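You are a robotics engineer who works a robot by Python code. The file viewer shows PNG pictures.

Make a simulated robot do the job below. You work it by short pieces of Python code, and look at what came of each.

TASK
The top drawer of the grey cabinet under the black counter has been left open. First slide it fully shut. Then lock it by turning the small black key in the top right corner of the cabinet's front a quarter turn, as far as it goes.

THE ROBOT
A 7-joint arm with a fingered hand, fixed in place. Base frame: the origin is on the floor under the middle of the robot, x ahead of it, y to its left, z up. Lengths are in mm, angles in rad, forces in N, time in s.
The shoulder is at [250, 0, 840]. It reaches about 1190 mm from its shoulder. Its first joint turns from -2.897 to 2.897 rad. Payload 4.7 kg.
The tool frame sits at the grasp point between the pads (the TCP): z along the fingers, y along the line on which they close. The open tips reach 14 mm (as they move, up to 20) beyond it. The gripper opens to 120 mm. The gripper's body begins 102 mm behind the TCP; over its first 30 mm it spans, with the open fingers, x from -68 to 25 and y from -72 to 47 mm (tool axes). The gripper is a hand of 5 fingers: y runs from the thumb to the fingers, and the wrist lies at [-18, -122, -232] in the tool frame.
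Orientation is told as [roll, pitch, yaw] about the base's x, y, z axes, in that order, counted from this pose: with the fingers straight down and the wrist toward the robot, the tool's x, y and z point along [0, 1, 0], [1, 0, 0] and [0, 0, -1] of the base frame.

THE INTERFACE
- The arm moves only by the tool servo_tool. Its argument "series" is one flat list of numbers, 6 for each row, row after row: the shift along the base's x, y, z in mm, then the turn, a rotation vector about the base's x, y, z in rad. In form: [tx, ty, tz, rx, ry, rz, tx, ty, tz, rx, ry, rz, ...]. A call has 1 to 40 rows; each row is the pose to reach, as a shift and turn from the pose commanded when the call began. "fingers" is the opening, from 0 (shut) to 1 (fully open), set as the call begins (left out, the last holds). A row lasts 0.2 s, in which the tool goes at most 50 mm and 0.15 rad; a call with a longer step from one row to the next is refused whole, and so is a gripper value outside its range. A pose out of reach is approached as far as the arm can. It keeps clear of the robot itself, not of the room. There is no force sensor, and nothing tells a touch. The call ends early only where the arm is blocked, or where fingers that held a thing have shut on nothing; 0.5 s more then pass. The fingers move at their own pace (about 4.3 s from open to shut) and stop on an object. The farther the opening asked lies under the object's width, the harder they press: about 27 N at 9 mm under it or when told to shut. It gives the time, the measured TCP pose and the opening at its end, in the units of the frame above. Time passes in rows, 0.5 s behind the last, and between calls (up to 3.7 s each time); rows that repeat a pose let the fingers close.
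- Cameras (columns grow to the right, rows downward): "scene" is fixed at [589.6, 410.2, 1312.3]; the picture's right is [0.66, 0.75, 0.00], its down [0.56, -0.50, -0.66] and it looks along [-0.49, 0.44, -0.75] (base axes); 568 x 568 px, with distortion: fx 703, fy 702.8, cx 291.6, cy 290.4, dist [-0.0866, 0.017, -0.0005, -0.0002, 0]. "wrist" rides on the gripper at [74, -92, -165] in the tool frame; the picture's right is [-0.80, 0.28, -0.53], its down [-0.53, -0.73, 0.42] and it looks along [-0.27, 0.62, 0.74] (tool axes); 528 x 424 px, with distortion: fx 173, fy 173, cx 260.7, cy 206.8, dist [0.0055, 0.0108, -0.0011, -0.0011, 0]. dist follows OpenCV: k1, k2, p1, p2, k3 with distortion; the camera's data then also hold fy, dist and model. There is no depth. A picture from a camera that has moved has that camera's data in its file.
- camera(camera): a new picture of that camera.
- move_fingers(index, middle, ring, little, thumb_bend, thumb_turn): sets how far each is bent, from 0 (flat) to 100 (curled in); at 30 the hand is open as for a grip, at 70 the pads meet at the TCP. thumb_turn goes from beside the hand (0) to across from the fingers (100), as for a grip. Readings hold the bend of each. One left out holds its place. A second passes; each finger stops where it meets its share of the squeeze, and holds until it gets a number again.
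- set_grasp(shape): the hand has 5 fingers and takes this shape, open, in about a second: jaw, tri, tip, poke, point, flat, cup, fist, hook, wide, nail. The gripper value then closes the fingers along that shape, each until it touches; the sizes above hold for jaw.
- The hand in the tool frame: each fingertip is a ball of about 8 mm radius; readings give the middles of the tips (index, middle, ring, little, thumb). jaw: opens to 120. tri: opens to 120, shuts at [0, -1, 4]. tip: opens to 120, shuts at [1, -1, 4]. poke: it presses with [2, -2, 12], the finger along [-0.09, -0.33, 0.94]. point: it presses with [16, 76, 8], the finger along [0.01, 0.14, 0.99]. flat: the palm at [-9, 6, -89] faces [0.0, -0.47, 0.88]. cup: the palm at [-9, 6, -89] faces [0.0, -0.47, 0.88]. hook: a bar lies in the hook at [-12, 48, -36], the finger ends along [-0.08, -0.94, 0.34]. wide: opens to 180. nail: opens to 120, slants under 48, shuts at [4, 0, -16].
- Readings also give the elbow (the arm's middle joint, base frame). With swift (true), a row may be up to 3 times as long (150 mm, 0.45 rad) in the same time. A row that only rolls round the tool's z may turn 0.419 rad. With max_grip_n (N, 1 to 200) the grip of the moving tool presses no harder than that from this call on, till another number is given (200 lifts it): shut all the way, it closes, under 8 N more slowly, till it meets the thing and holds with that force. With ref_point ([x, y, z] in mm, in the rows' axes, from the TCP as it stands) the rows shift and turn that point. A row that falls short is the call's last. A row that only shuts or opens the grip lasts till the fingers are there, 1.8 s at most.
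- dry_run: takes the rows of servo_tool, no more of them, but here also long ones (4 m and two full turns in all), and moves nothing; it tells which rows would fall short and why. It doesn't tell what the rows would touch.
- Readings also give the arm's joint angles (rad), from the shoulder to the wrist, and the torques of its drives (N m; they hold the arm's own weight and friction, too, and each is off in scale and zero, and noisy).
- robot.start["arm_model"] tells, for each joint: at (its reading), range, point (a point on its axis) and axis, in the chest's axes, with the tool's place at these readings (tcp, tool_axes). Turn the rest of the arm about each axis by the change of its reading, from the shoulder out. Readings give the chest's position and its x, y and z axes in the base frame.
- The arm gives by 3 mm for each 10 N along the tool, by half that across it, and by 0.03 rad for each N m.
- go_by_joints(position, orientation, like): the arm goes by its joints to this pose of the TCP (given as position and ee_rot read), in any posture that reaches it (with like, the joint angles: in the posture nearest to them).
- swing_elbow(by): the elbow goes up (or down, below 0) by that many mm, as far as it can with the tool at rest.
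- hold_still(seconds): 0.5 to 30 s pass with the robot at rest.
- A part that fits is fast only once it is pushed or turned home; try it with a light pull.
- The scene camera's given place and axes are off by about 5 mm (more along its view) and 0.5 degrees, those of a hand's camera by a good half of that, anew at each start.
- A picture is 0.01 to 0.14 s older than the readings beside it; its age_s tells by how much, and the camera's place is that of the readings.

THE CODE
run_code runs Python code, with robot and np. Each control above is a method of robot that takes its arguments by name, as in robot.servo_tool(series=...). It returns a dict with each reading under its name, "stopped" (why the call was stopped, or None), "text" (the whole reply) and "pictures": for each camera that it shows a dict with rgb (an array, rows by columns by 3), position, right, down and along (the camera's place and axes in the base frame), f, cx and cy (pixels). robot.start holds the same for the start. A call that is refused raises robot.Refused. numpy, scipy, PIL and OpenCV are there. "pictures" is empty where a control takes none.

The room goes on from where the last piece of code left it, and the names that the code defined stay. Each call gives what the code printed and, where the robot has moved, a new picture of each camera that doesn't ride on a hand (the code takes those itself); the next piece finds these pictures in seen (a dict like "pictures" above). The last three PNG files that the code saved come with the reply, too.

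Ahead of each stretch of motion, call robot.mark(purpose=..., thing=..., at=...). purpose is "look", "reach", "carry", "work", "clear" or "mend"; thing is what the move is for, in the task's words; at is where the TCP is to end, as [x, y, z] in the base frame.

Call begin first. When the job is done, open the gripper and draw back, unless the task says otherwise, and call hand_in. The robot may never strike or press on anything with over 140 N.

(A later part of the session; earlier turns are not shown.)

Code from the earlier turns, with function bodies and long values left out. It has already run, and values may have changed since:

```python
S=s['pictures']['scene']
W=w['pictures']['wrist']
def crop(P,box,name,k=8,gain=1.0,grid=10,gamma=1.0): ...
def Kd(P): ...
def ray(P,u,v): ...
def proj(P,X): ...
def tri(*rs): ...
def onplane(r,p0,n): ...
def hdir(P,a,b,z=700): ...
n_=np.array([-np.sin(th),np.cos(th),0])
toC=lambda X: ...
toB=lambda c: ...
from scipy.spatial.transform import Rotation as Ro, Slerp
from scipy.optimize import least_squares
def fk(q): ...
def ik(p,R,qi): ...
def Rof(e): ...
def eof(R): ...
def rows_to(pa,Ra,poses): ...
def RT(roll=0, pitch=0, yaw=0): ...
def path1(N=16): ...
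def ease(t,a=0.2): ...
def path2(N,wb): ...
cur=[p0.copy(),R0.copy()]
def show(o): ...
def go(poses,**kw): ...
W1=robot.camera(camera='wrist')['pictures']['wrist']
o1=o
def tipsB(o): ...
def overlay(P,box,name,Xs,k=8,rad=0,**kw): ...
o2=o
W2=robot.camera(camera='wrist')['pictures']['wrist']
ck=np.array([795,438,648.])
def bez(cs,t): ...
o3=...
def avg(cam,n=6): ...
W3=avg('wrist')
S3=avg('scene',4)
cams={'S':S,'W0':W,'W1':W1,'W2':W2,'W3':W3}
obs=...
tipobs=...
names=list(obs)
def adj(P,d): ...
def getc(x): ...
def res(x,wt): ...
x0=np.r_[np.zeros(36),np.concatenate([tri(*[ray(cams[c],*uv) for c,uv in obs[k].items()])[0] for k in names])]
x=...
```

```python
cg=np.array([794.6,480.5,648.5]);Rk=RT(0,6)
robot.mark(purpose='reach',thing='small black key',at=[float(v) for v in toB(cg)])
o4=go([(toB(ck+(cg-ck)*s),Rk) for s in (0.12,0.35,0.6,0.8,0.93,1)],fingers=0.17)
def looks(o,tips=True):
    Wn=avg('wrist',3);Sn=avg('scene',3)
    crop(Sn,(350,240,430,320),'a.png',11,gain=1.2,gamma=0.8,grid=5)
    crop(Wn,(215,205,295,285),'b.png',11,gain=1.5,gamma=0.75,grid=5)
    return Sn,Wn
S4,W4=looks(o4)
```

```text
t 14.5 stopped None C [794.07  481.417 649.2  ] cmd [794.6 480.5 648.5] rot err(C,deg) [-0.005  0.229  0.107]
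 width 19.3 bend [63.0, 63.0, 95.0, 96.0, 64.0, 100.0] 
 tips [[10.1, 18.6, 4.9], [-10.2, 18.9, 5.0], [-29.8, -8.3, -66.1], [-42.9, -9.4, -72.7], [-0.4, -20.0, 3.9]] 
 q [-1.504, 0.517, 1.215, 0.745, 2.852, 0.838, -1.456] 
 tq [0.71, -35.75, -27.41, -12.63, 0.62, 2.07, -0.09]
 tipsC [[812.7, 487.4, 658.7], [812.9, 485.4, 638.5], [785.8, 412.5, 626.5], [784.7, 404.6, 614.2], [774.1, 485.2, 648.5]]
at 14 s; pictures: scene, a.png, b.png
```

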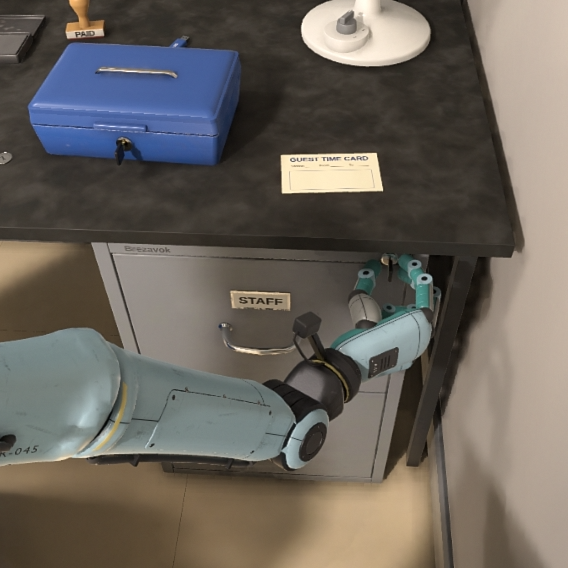

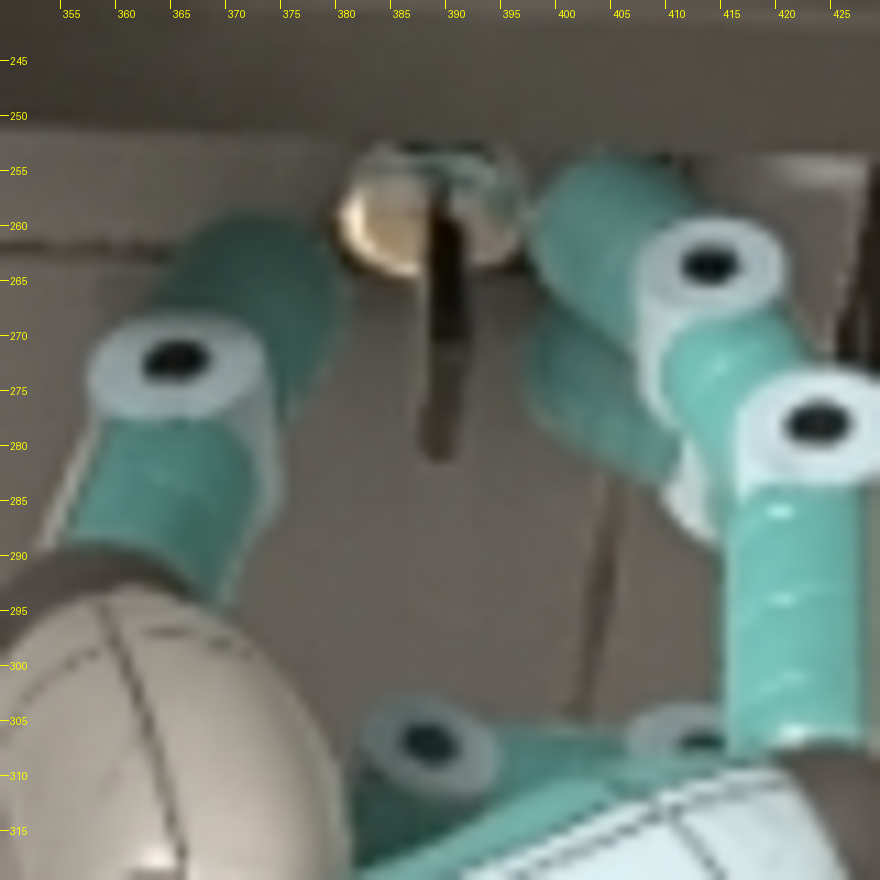

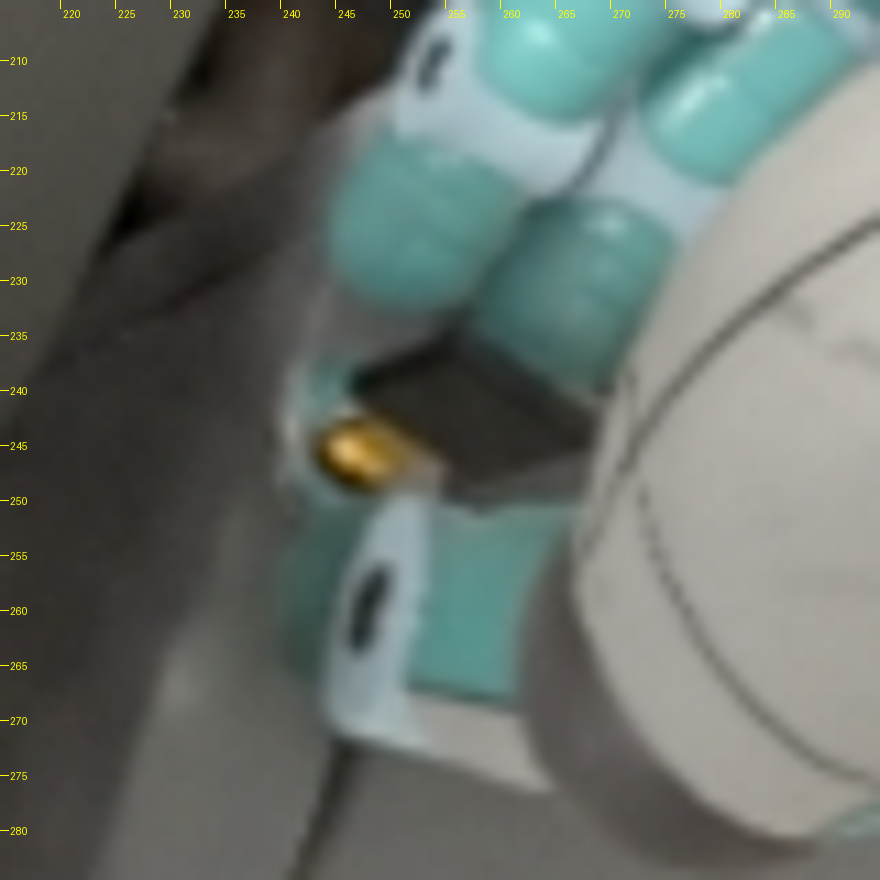

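```python
cg=np.array([795.0,480.0,648.3])
o5=go([(toB(cg),Rk)]*4,fingers=0.0,max_grip_n=20)
S5,W5=looks(o5)
```

```text
t 16.8 stopped None C [794.284 481.627 649.   ] cmd [795.  480.  648.3] rot err(C,deg) [-0.176  0.229  0.108]
 width 0.3 bend [70.0, 70.0, 100.0, 100.0, 70.0, 100.0] 
 tips [[10.0, 7.7, 5.3], [-9.0, 7.6, 4.7], [-29.5, -7.0, -77.8], [-43.8, -6.9, -83.3], [0.1, -8.9, 2.8]] 
 q [-1.504, 0.517, 1.215, 0.745, 2.854, 0.838, -1.457] 
 tq [0.78, -35.49, -26.63, -12.39, 0.6, 2.04, -0.03]
 tipsC [[802.0, 488.0, 658.3], [801.8, 485.3, 639.5], [787.4, 401.1, 628.1], [787.4, 394.1, 614.4], [785.4, 484.4, 648.8]]
at 17 s; pictures: scene, a.png, b.png
```

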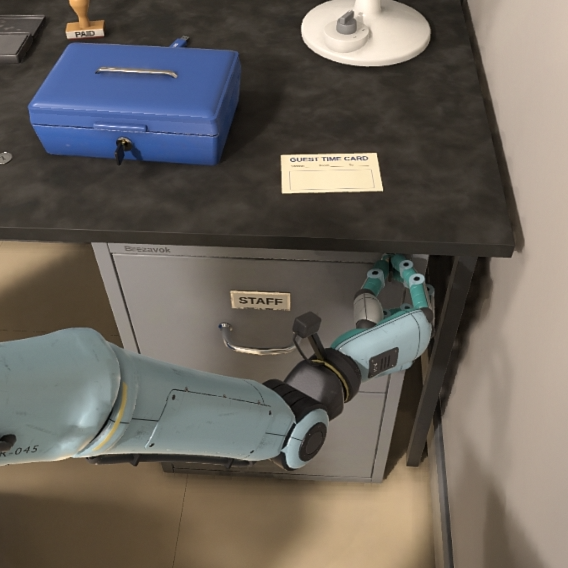

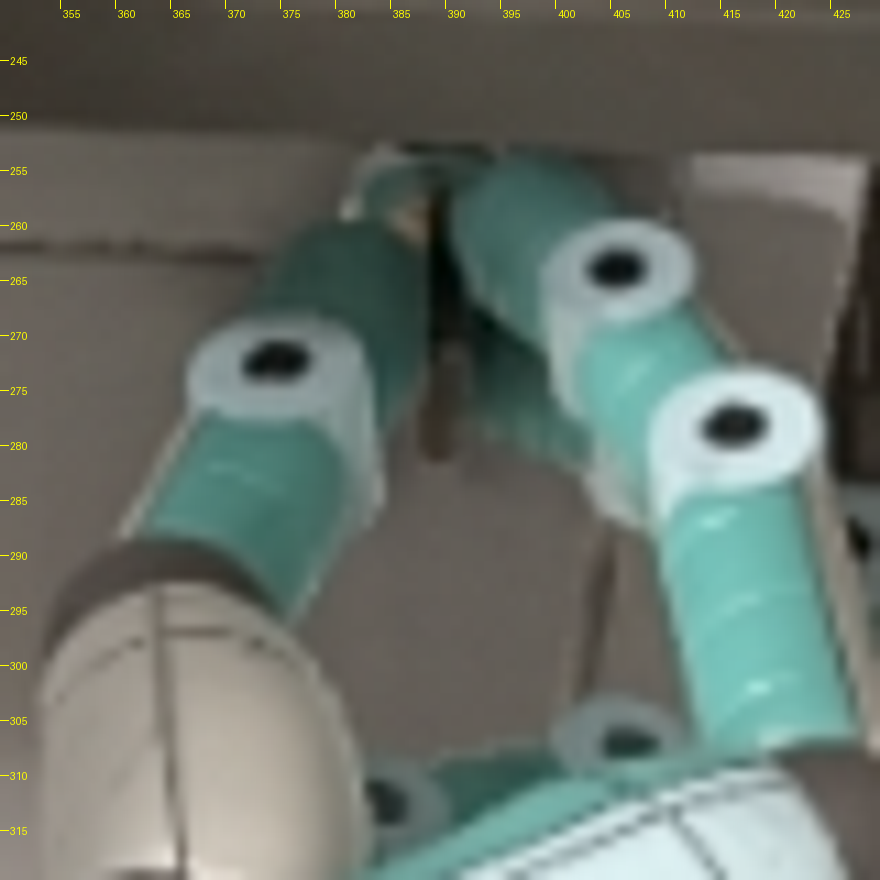

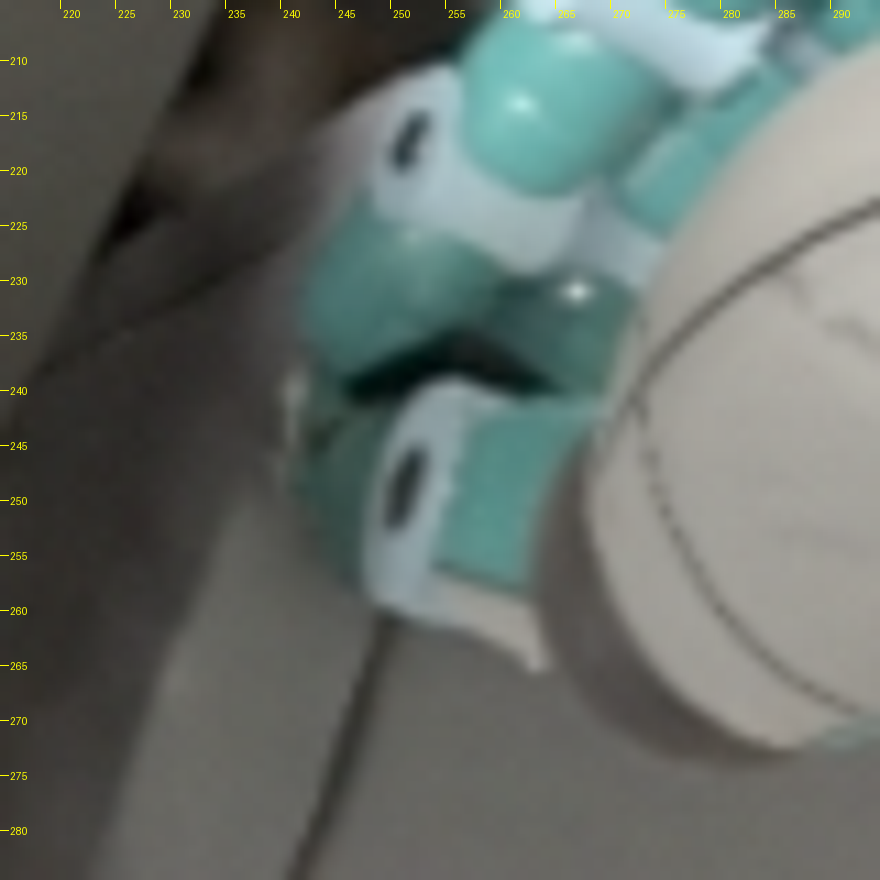

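```python
ax=toB([794.4,480,647.9])
def keypose(a,back=0):
    Q=Ro.from_rotvec(n_*np.radians(a)).as_matrix()
    return ax+Q@(toB(cg)-ax)-n_*back,Q@Rk
print(robot.dry_run(series=rows_to(cur[0],cur[1],[keypose(a) for a in range(5,111,5)]))['text'])
robot.mark(purpose='work',thing='small black key',at=[float(v) for v in keypose(90)[0]])
o6=go([keypose(a) for a in (2,6,10,14,17,18)])
S6,W6=looks(o6)
```

```text
every row is in reach
fingertips at the last pose, as now bent (base frame): [[214.0, 912.0, 638.0], [203.0, 898.0, 644.0], [258.0, 835.0, 663.0], [255.0, 820.0, 667.0], [214.0, 907.0, 657.0]]
t 18.5 stopped None C [794.565 481.483 648.9  ] cmd [795.094 480.    648.095] rot err(C,deg) [ 0.214  0.105 -0.134]
 width 0.3 bend [70.0, 70.0, 100.0, 100.0, 70.0, 100.0] 
 tips [[10.1, 7.4, 4.3], [-9.0, 7.6, 4.7], [-29.4, -5.3, -77.6], [-43.1, -7.0, -84.0], [0.1, -8.9, 2.8]] 
 q [-1.496, 0.483, 1.138, 0.838, 2.714, 0.656, -1.098] 
 tq [2.86, -35.02, -27.02, -12.12, 0.83, 1.6, -0.05]
 tipsC [[804.6, 486.8, 655.7], [798.9, 485.2, 637.6], [782.8, 401.3, 630.2], [777.1, 393.6, 618.4], [786.1, 484.3, 651.5]]
at 18 s; pictures: scene, a.png, b.png
```

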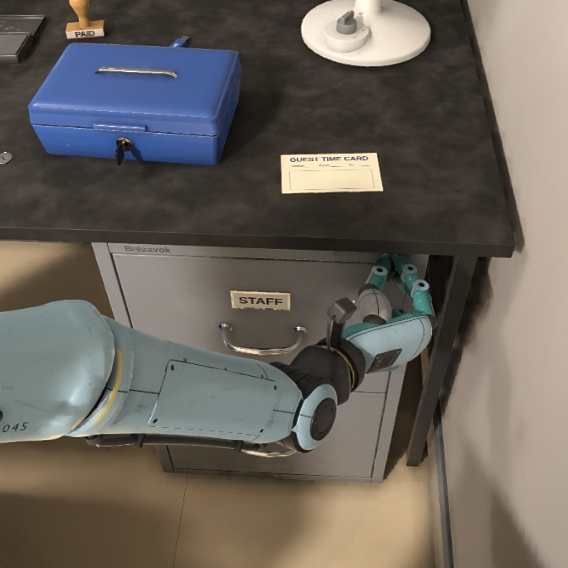

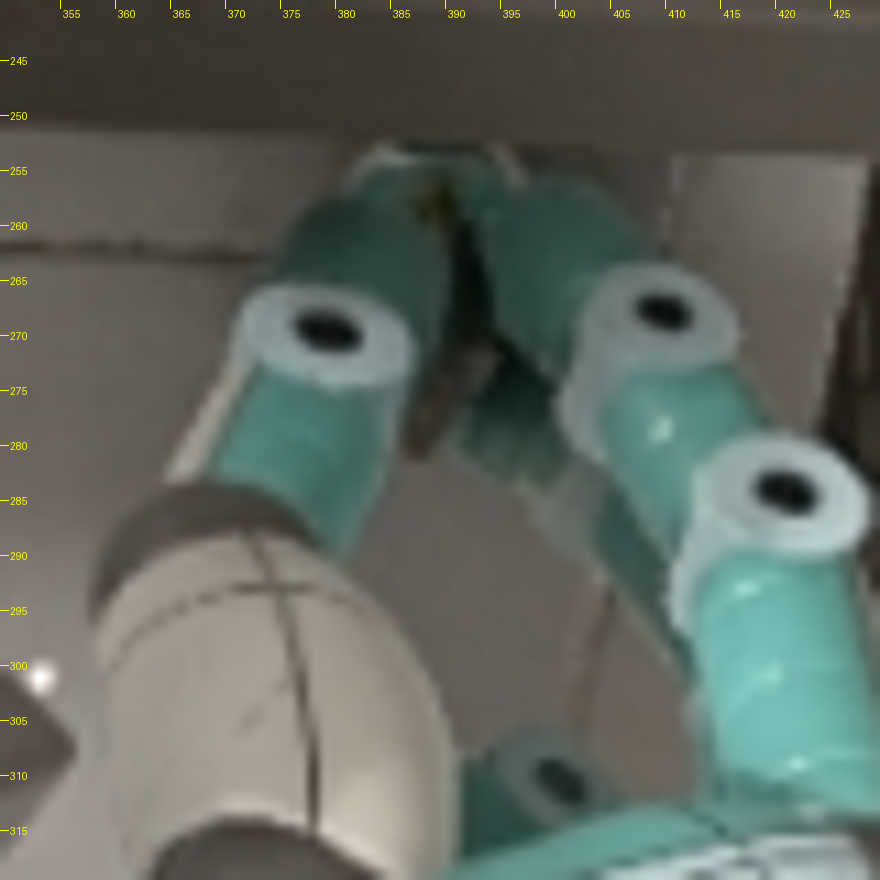

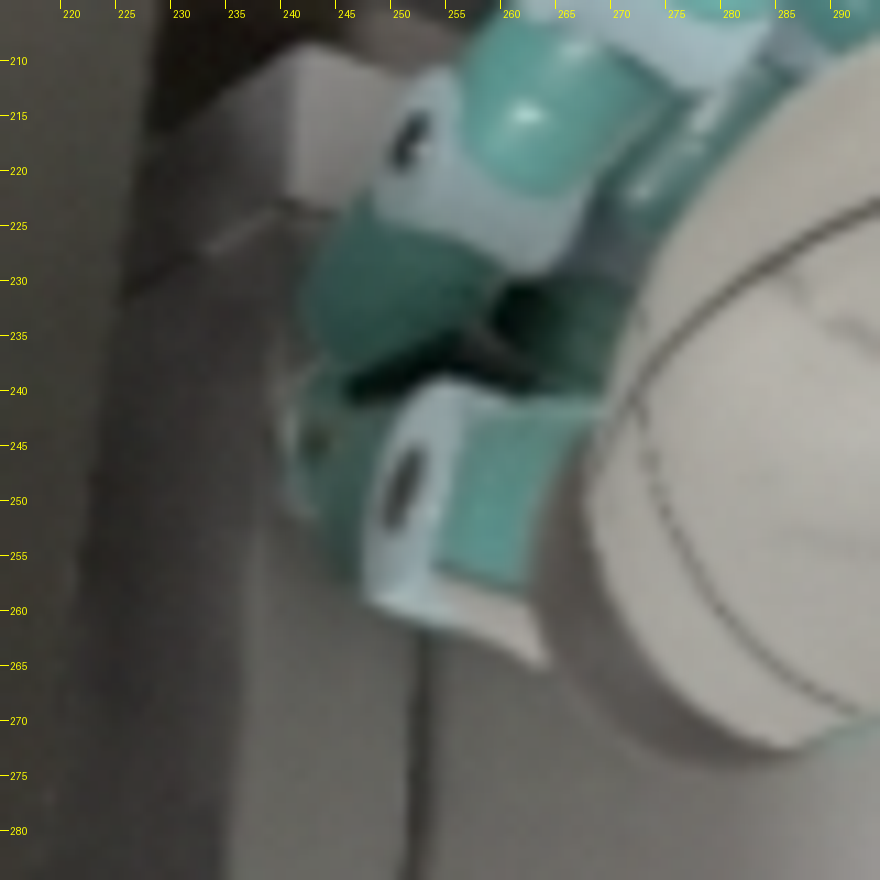

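```python
o7=go([keypose(a) for a in (20,24,29,34,39,44,49,54,59,64,69,74,79,83,87,90,92,94)])
S7,W7=looks(o7)
```

```text
t 22.5 stopped None C [795.548 480.626 649.2  ] cmd [794.757 480.    647.274] rot err(C,deg) [-0.199 -0.293 -0.11 ]
 width 0.2 bend [70.0, 70.0, 100.0, 100.0, 70.0, 100.0] 
 tips [[10.2, 7.9, 5.1], [-9.0, 7.6, 4.7], [-29.4, -5.3, -77.6], [-43.1, -7.0, -84.0], [0.1, -8.9, 2.8]] 
 q [-1.388, 0.873, 0.314, 1.173, 1.33, 0.841, 1.105] 
 tq [3.33, -39.46, -25.64, -11.3, 0.93, 0.53, 0.11]
 tipsC [[804.6, 486.7, 640.7], [785.6, 484.4, 642.2], [774.7, 400.4, 656.1], [761.8, 392.7, 658.7], [795.9, 483.5, 658.1]]
at 22 s; pictures: scene, a.png, b.png
```

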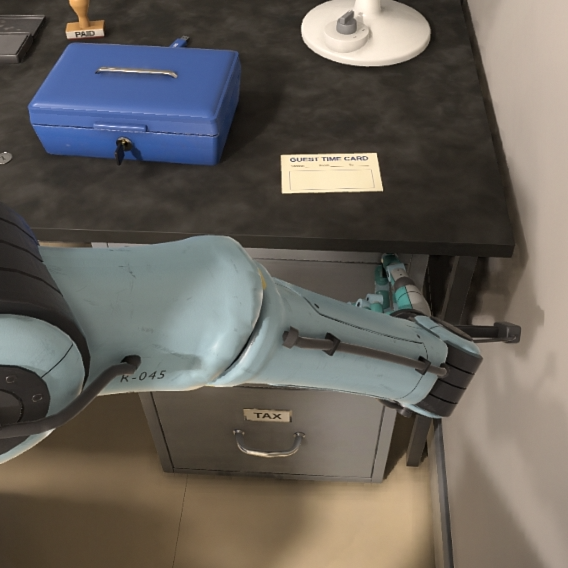

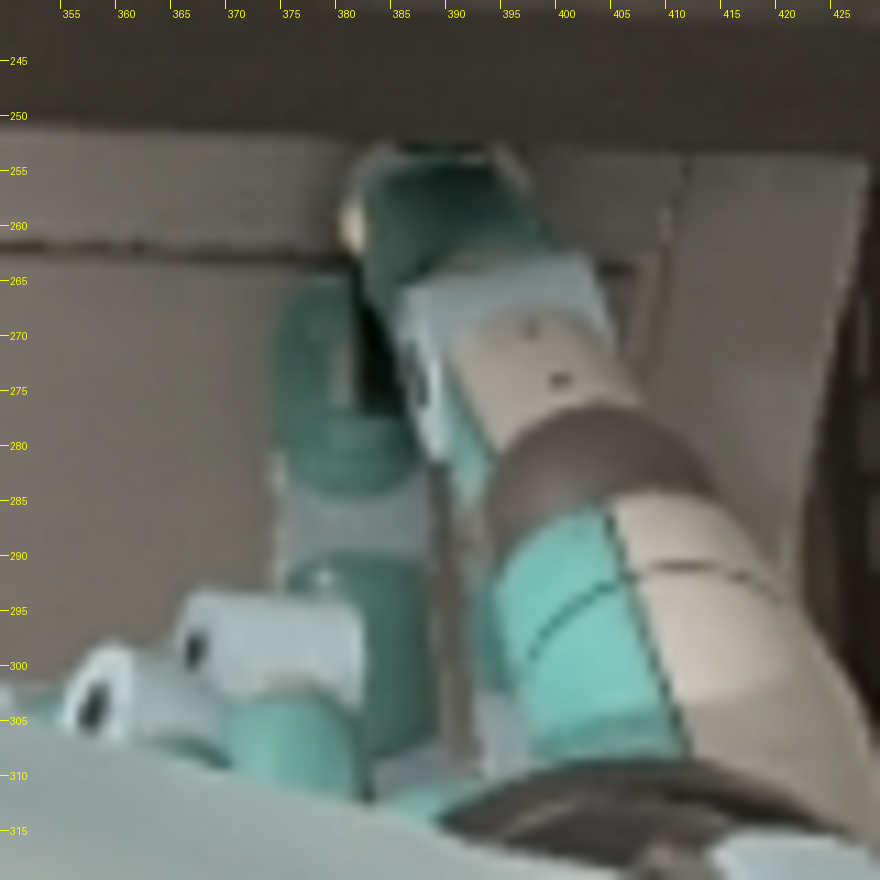

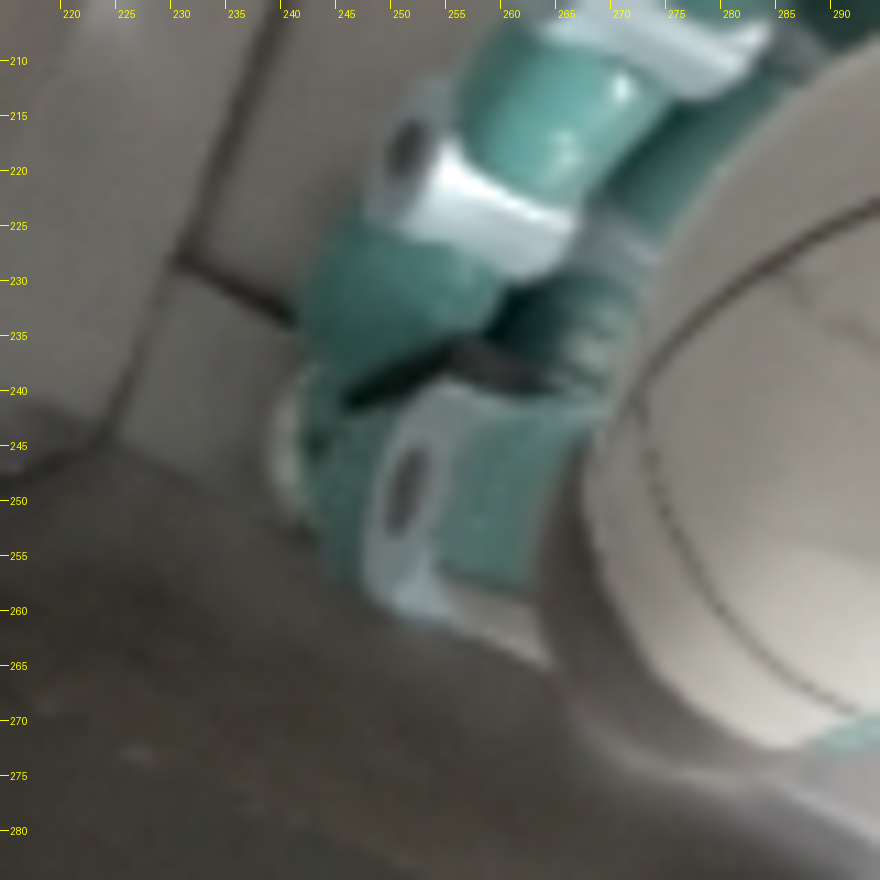

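```python
o8=go([keypose(a) for a in (96,98,100)])
S8,W8=looks(o8)
print(np.mean([robot.camera(camera='wrist').get('joint torques',[0]) for _ in range(3)],0))
```

```text
t 23.5 stopped None C [795.548 480.626 649.2  ] cmd [794.69 480.   647.24] rot err(C,deg) [-0.34  -0.105 -0.088]
 width 0.2 bend [70.0, 69.0, 100.0, 100.0, 70.0, 100.0] 
 tips [[9.4, 7.3, 4.4], [-12.1, 9.0, 6.4], [-29.4, -5.3, -77.6], [-43.1, -7.0, -84.0], [0.1, -8.9, 2.8]] 
 q [-1.377, 0.911, 0.283, 1.147, 1.285, 0.918, 1.227] 
 tq [2.34, -39.66, -24.95, -10.84, 1.19, -0.05, 0.21]
 tipsC [[803.1, 485.9, 640.4], [781.5, 485.7, 642.5], [775.5, 400.5, 658.5], [763.0, 392.7, 662.5], [796.9, 483.5, 658.0]]
[0.]
at 24 s; pictures: scene, a.png, b.png
```

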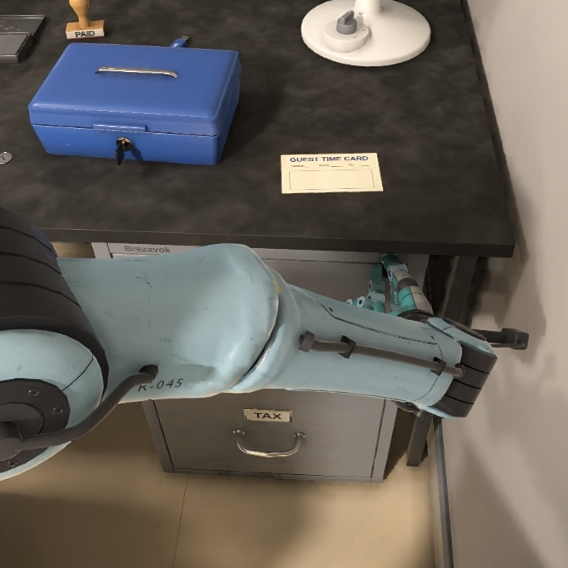

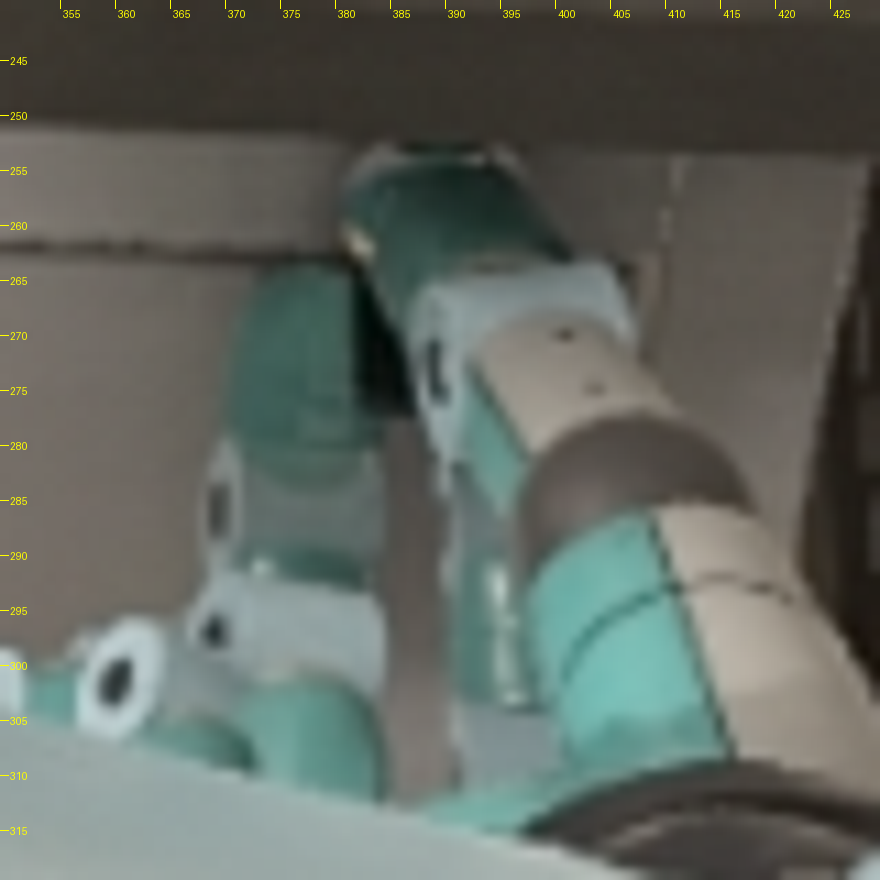

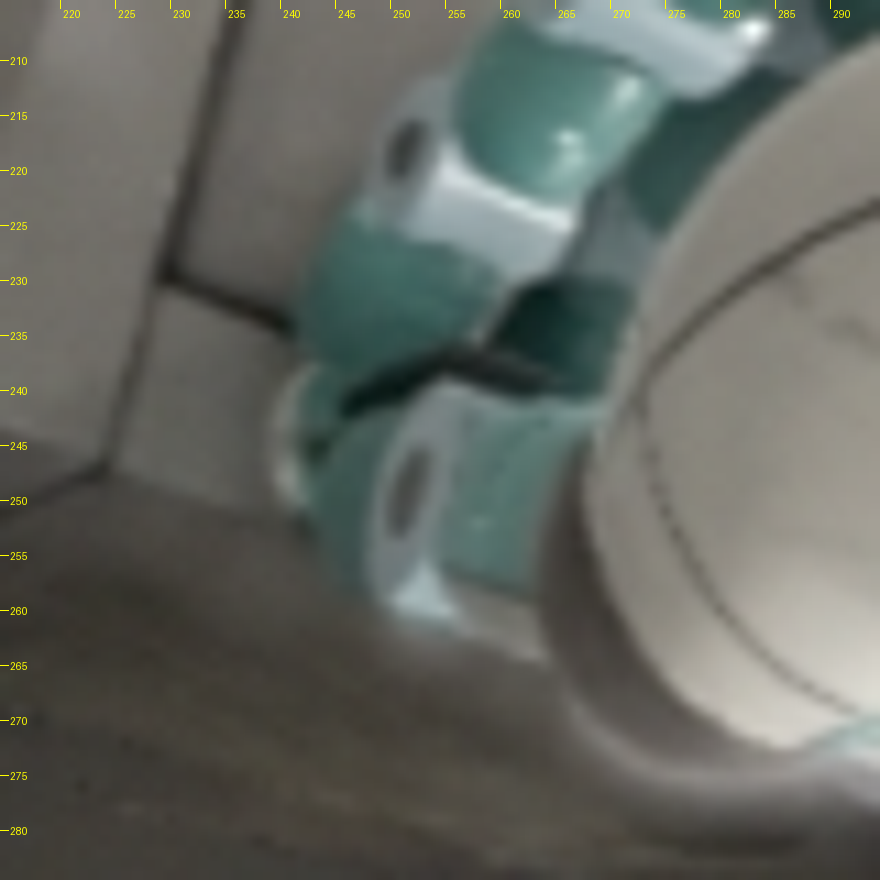

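```python
pe,Re=keypose(100,150)
print(robot.dry_run(series=rows_to(cur[0],cur[1],[keypose(100,b) for b in (30,60,100,150)]))['text'])
robot.mark(purpose='clear',thing='small black key',at=[float(v) for v in pe])
o9=go([keypose(100,b) for b in (0,0,0,3,10,22,38,55)],fingers=0.2)
S9,W9=looks(o9)
if not o9['stopped']:
    o10=go([keypose(100,b) for b in (62,72,84,96,108,120,131,140,146,150)],fingers=1.0)
    S10=avg('scene',3);W10=avg('wrist',3)
    crop(S10,(350,240,430,320),'a.png',11,gain=1.2,gamma=0.8,grid=5)
    crop(W10,(0,0,528,424),'w1.png',2,gain=1.4,grid=50)
```

```text
every row is in reach
fingertips at the last pose, as now bent (base frame): [[323.0, 808.0, 640.0], [308.0, 792.0, 642.0], [364.0, 727.0, 657.0], [361.0, 713.0, 662.0], [320.0, 801.0, 658.0]]
t 26.7 stopped None C [792.801 425.211 648.5  ] cmd [794.69 425.   647.24] rot err(C,deg) [-0.115  0.015 -0.222]
 width 22.8 bend [62.0, 62.0, 95.0, 96.0, 62.0, 100.0] 
 tips [[10.5, 19.2, 4.7], [-9.9, 19.4, 4.5], [-28.9, -8.7, -66.0], [-43.5, -10.5, -73.4], [-0.1, -21.8, 4.0]] 
 q [-1.316, 0.836, 0.333, 1.234, 1.3, 0.944, 1.134] 
 tq [0.8, -40.44, -26.48, -11.75, 1.43, 0.95, -0.05]
 tipsC [[799.3, 430.9, 627.9], [779.3, 428.7, 631.2], [772.5, 356.7, 661.0], [759.3, 347.8, 665.2], [796.1, 429.2, 670.0]]
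t 29.2 stopped None C [794.95  331.143 650.3  ] cmd [794.69 330.   647.24] rot err(C,deg) [-0.125  0.014 -0.106]
 width 115.3 bend [30.0, 30.0, 95.0, 96.0, 33.0, 98.0] 
 tips [[10.6, 67.8, 4.4], [-9.9, 68.1, 5.2], [-28.9, -8.7, -66.0], [-43.5, -10.5, -73.4], [-0.3, -68.7, 2.8]] 
 q [-1.199, 0.745, 0.389, 1.346, 1.274, 0.995, 1.019] 
 tq [1.08, -38.06, -25.08, -10.7, 1.29, 1.11, -0.01]
 tipsC [[793.1, 336.5, 581.8], [772.9, 335.2, 585.0], [774.8, 262.5, 662.8], [761.6, 253.7, 667.0], [806.3, 334.0, 718.0]]
at 29 s; pictures: scene, b.png, a.png, w1.png
```

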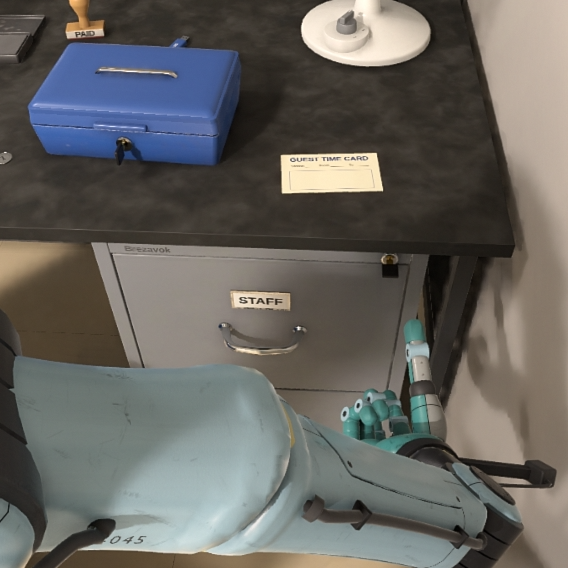

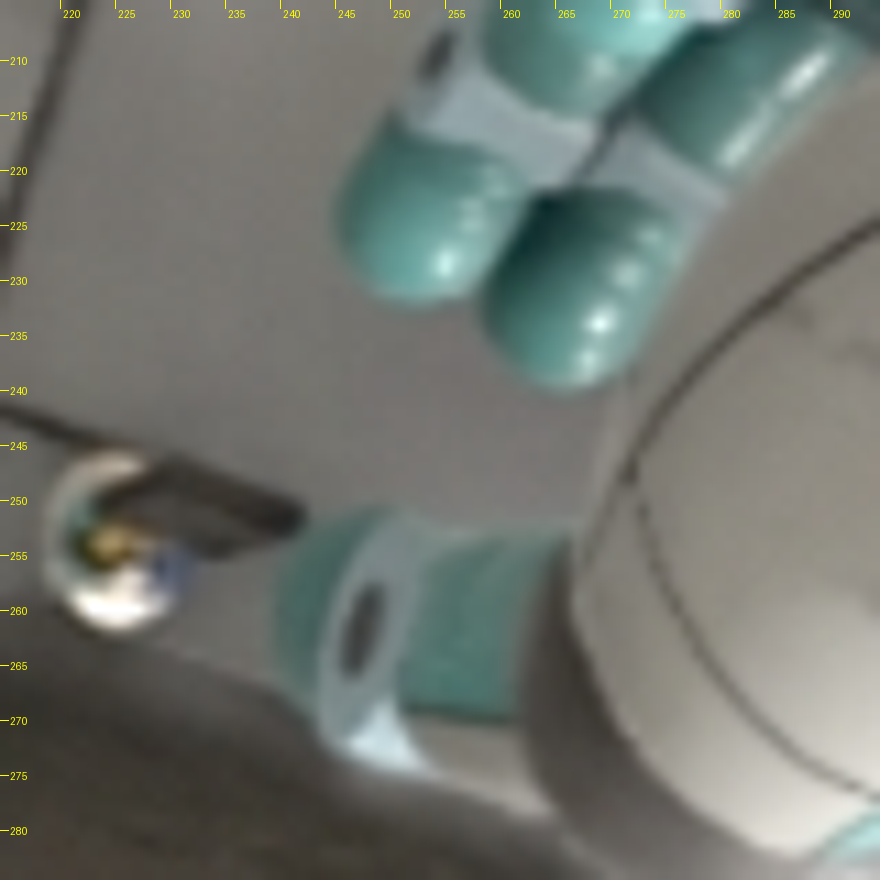

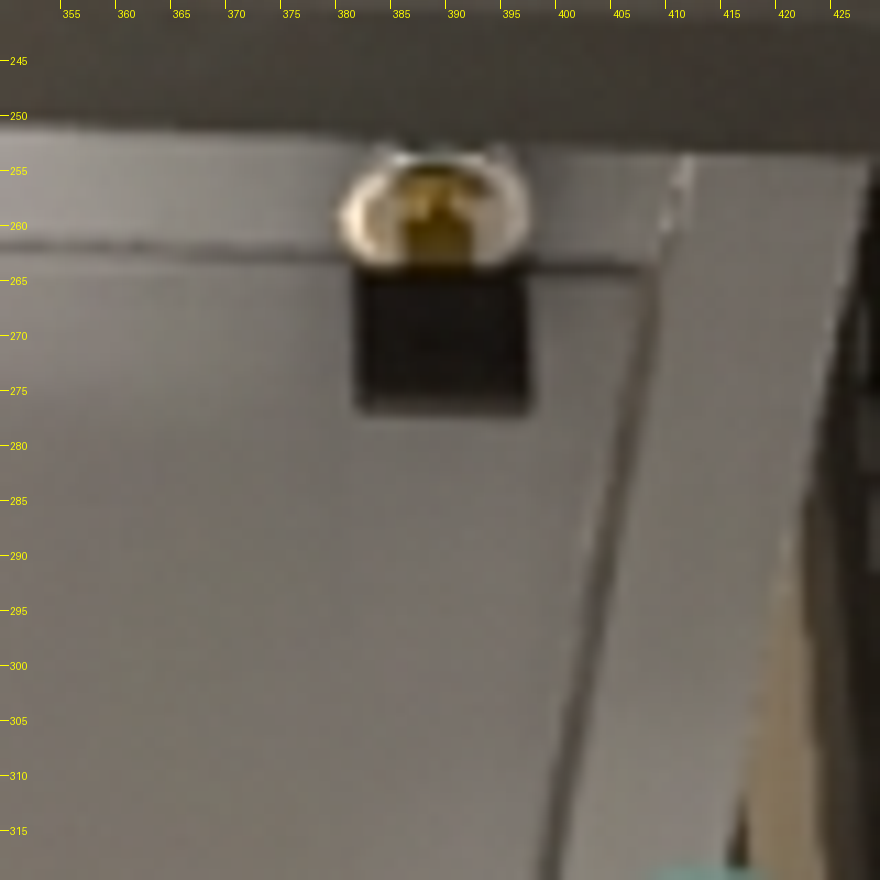

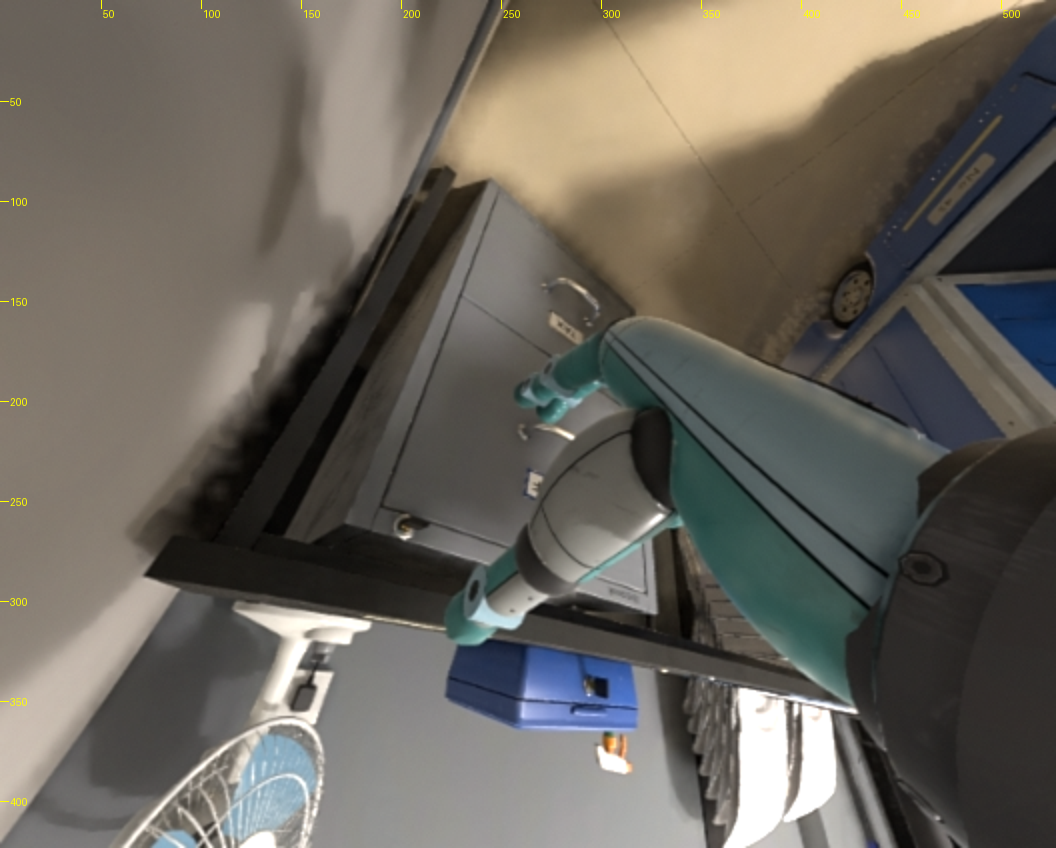

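Request:
hand_in()

```text
Handed in.
```

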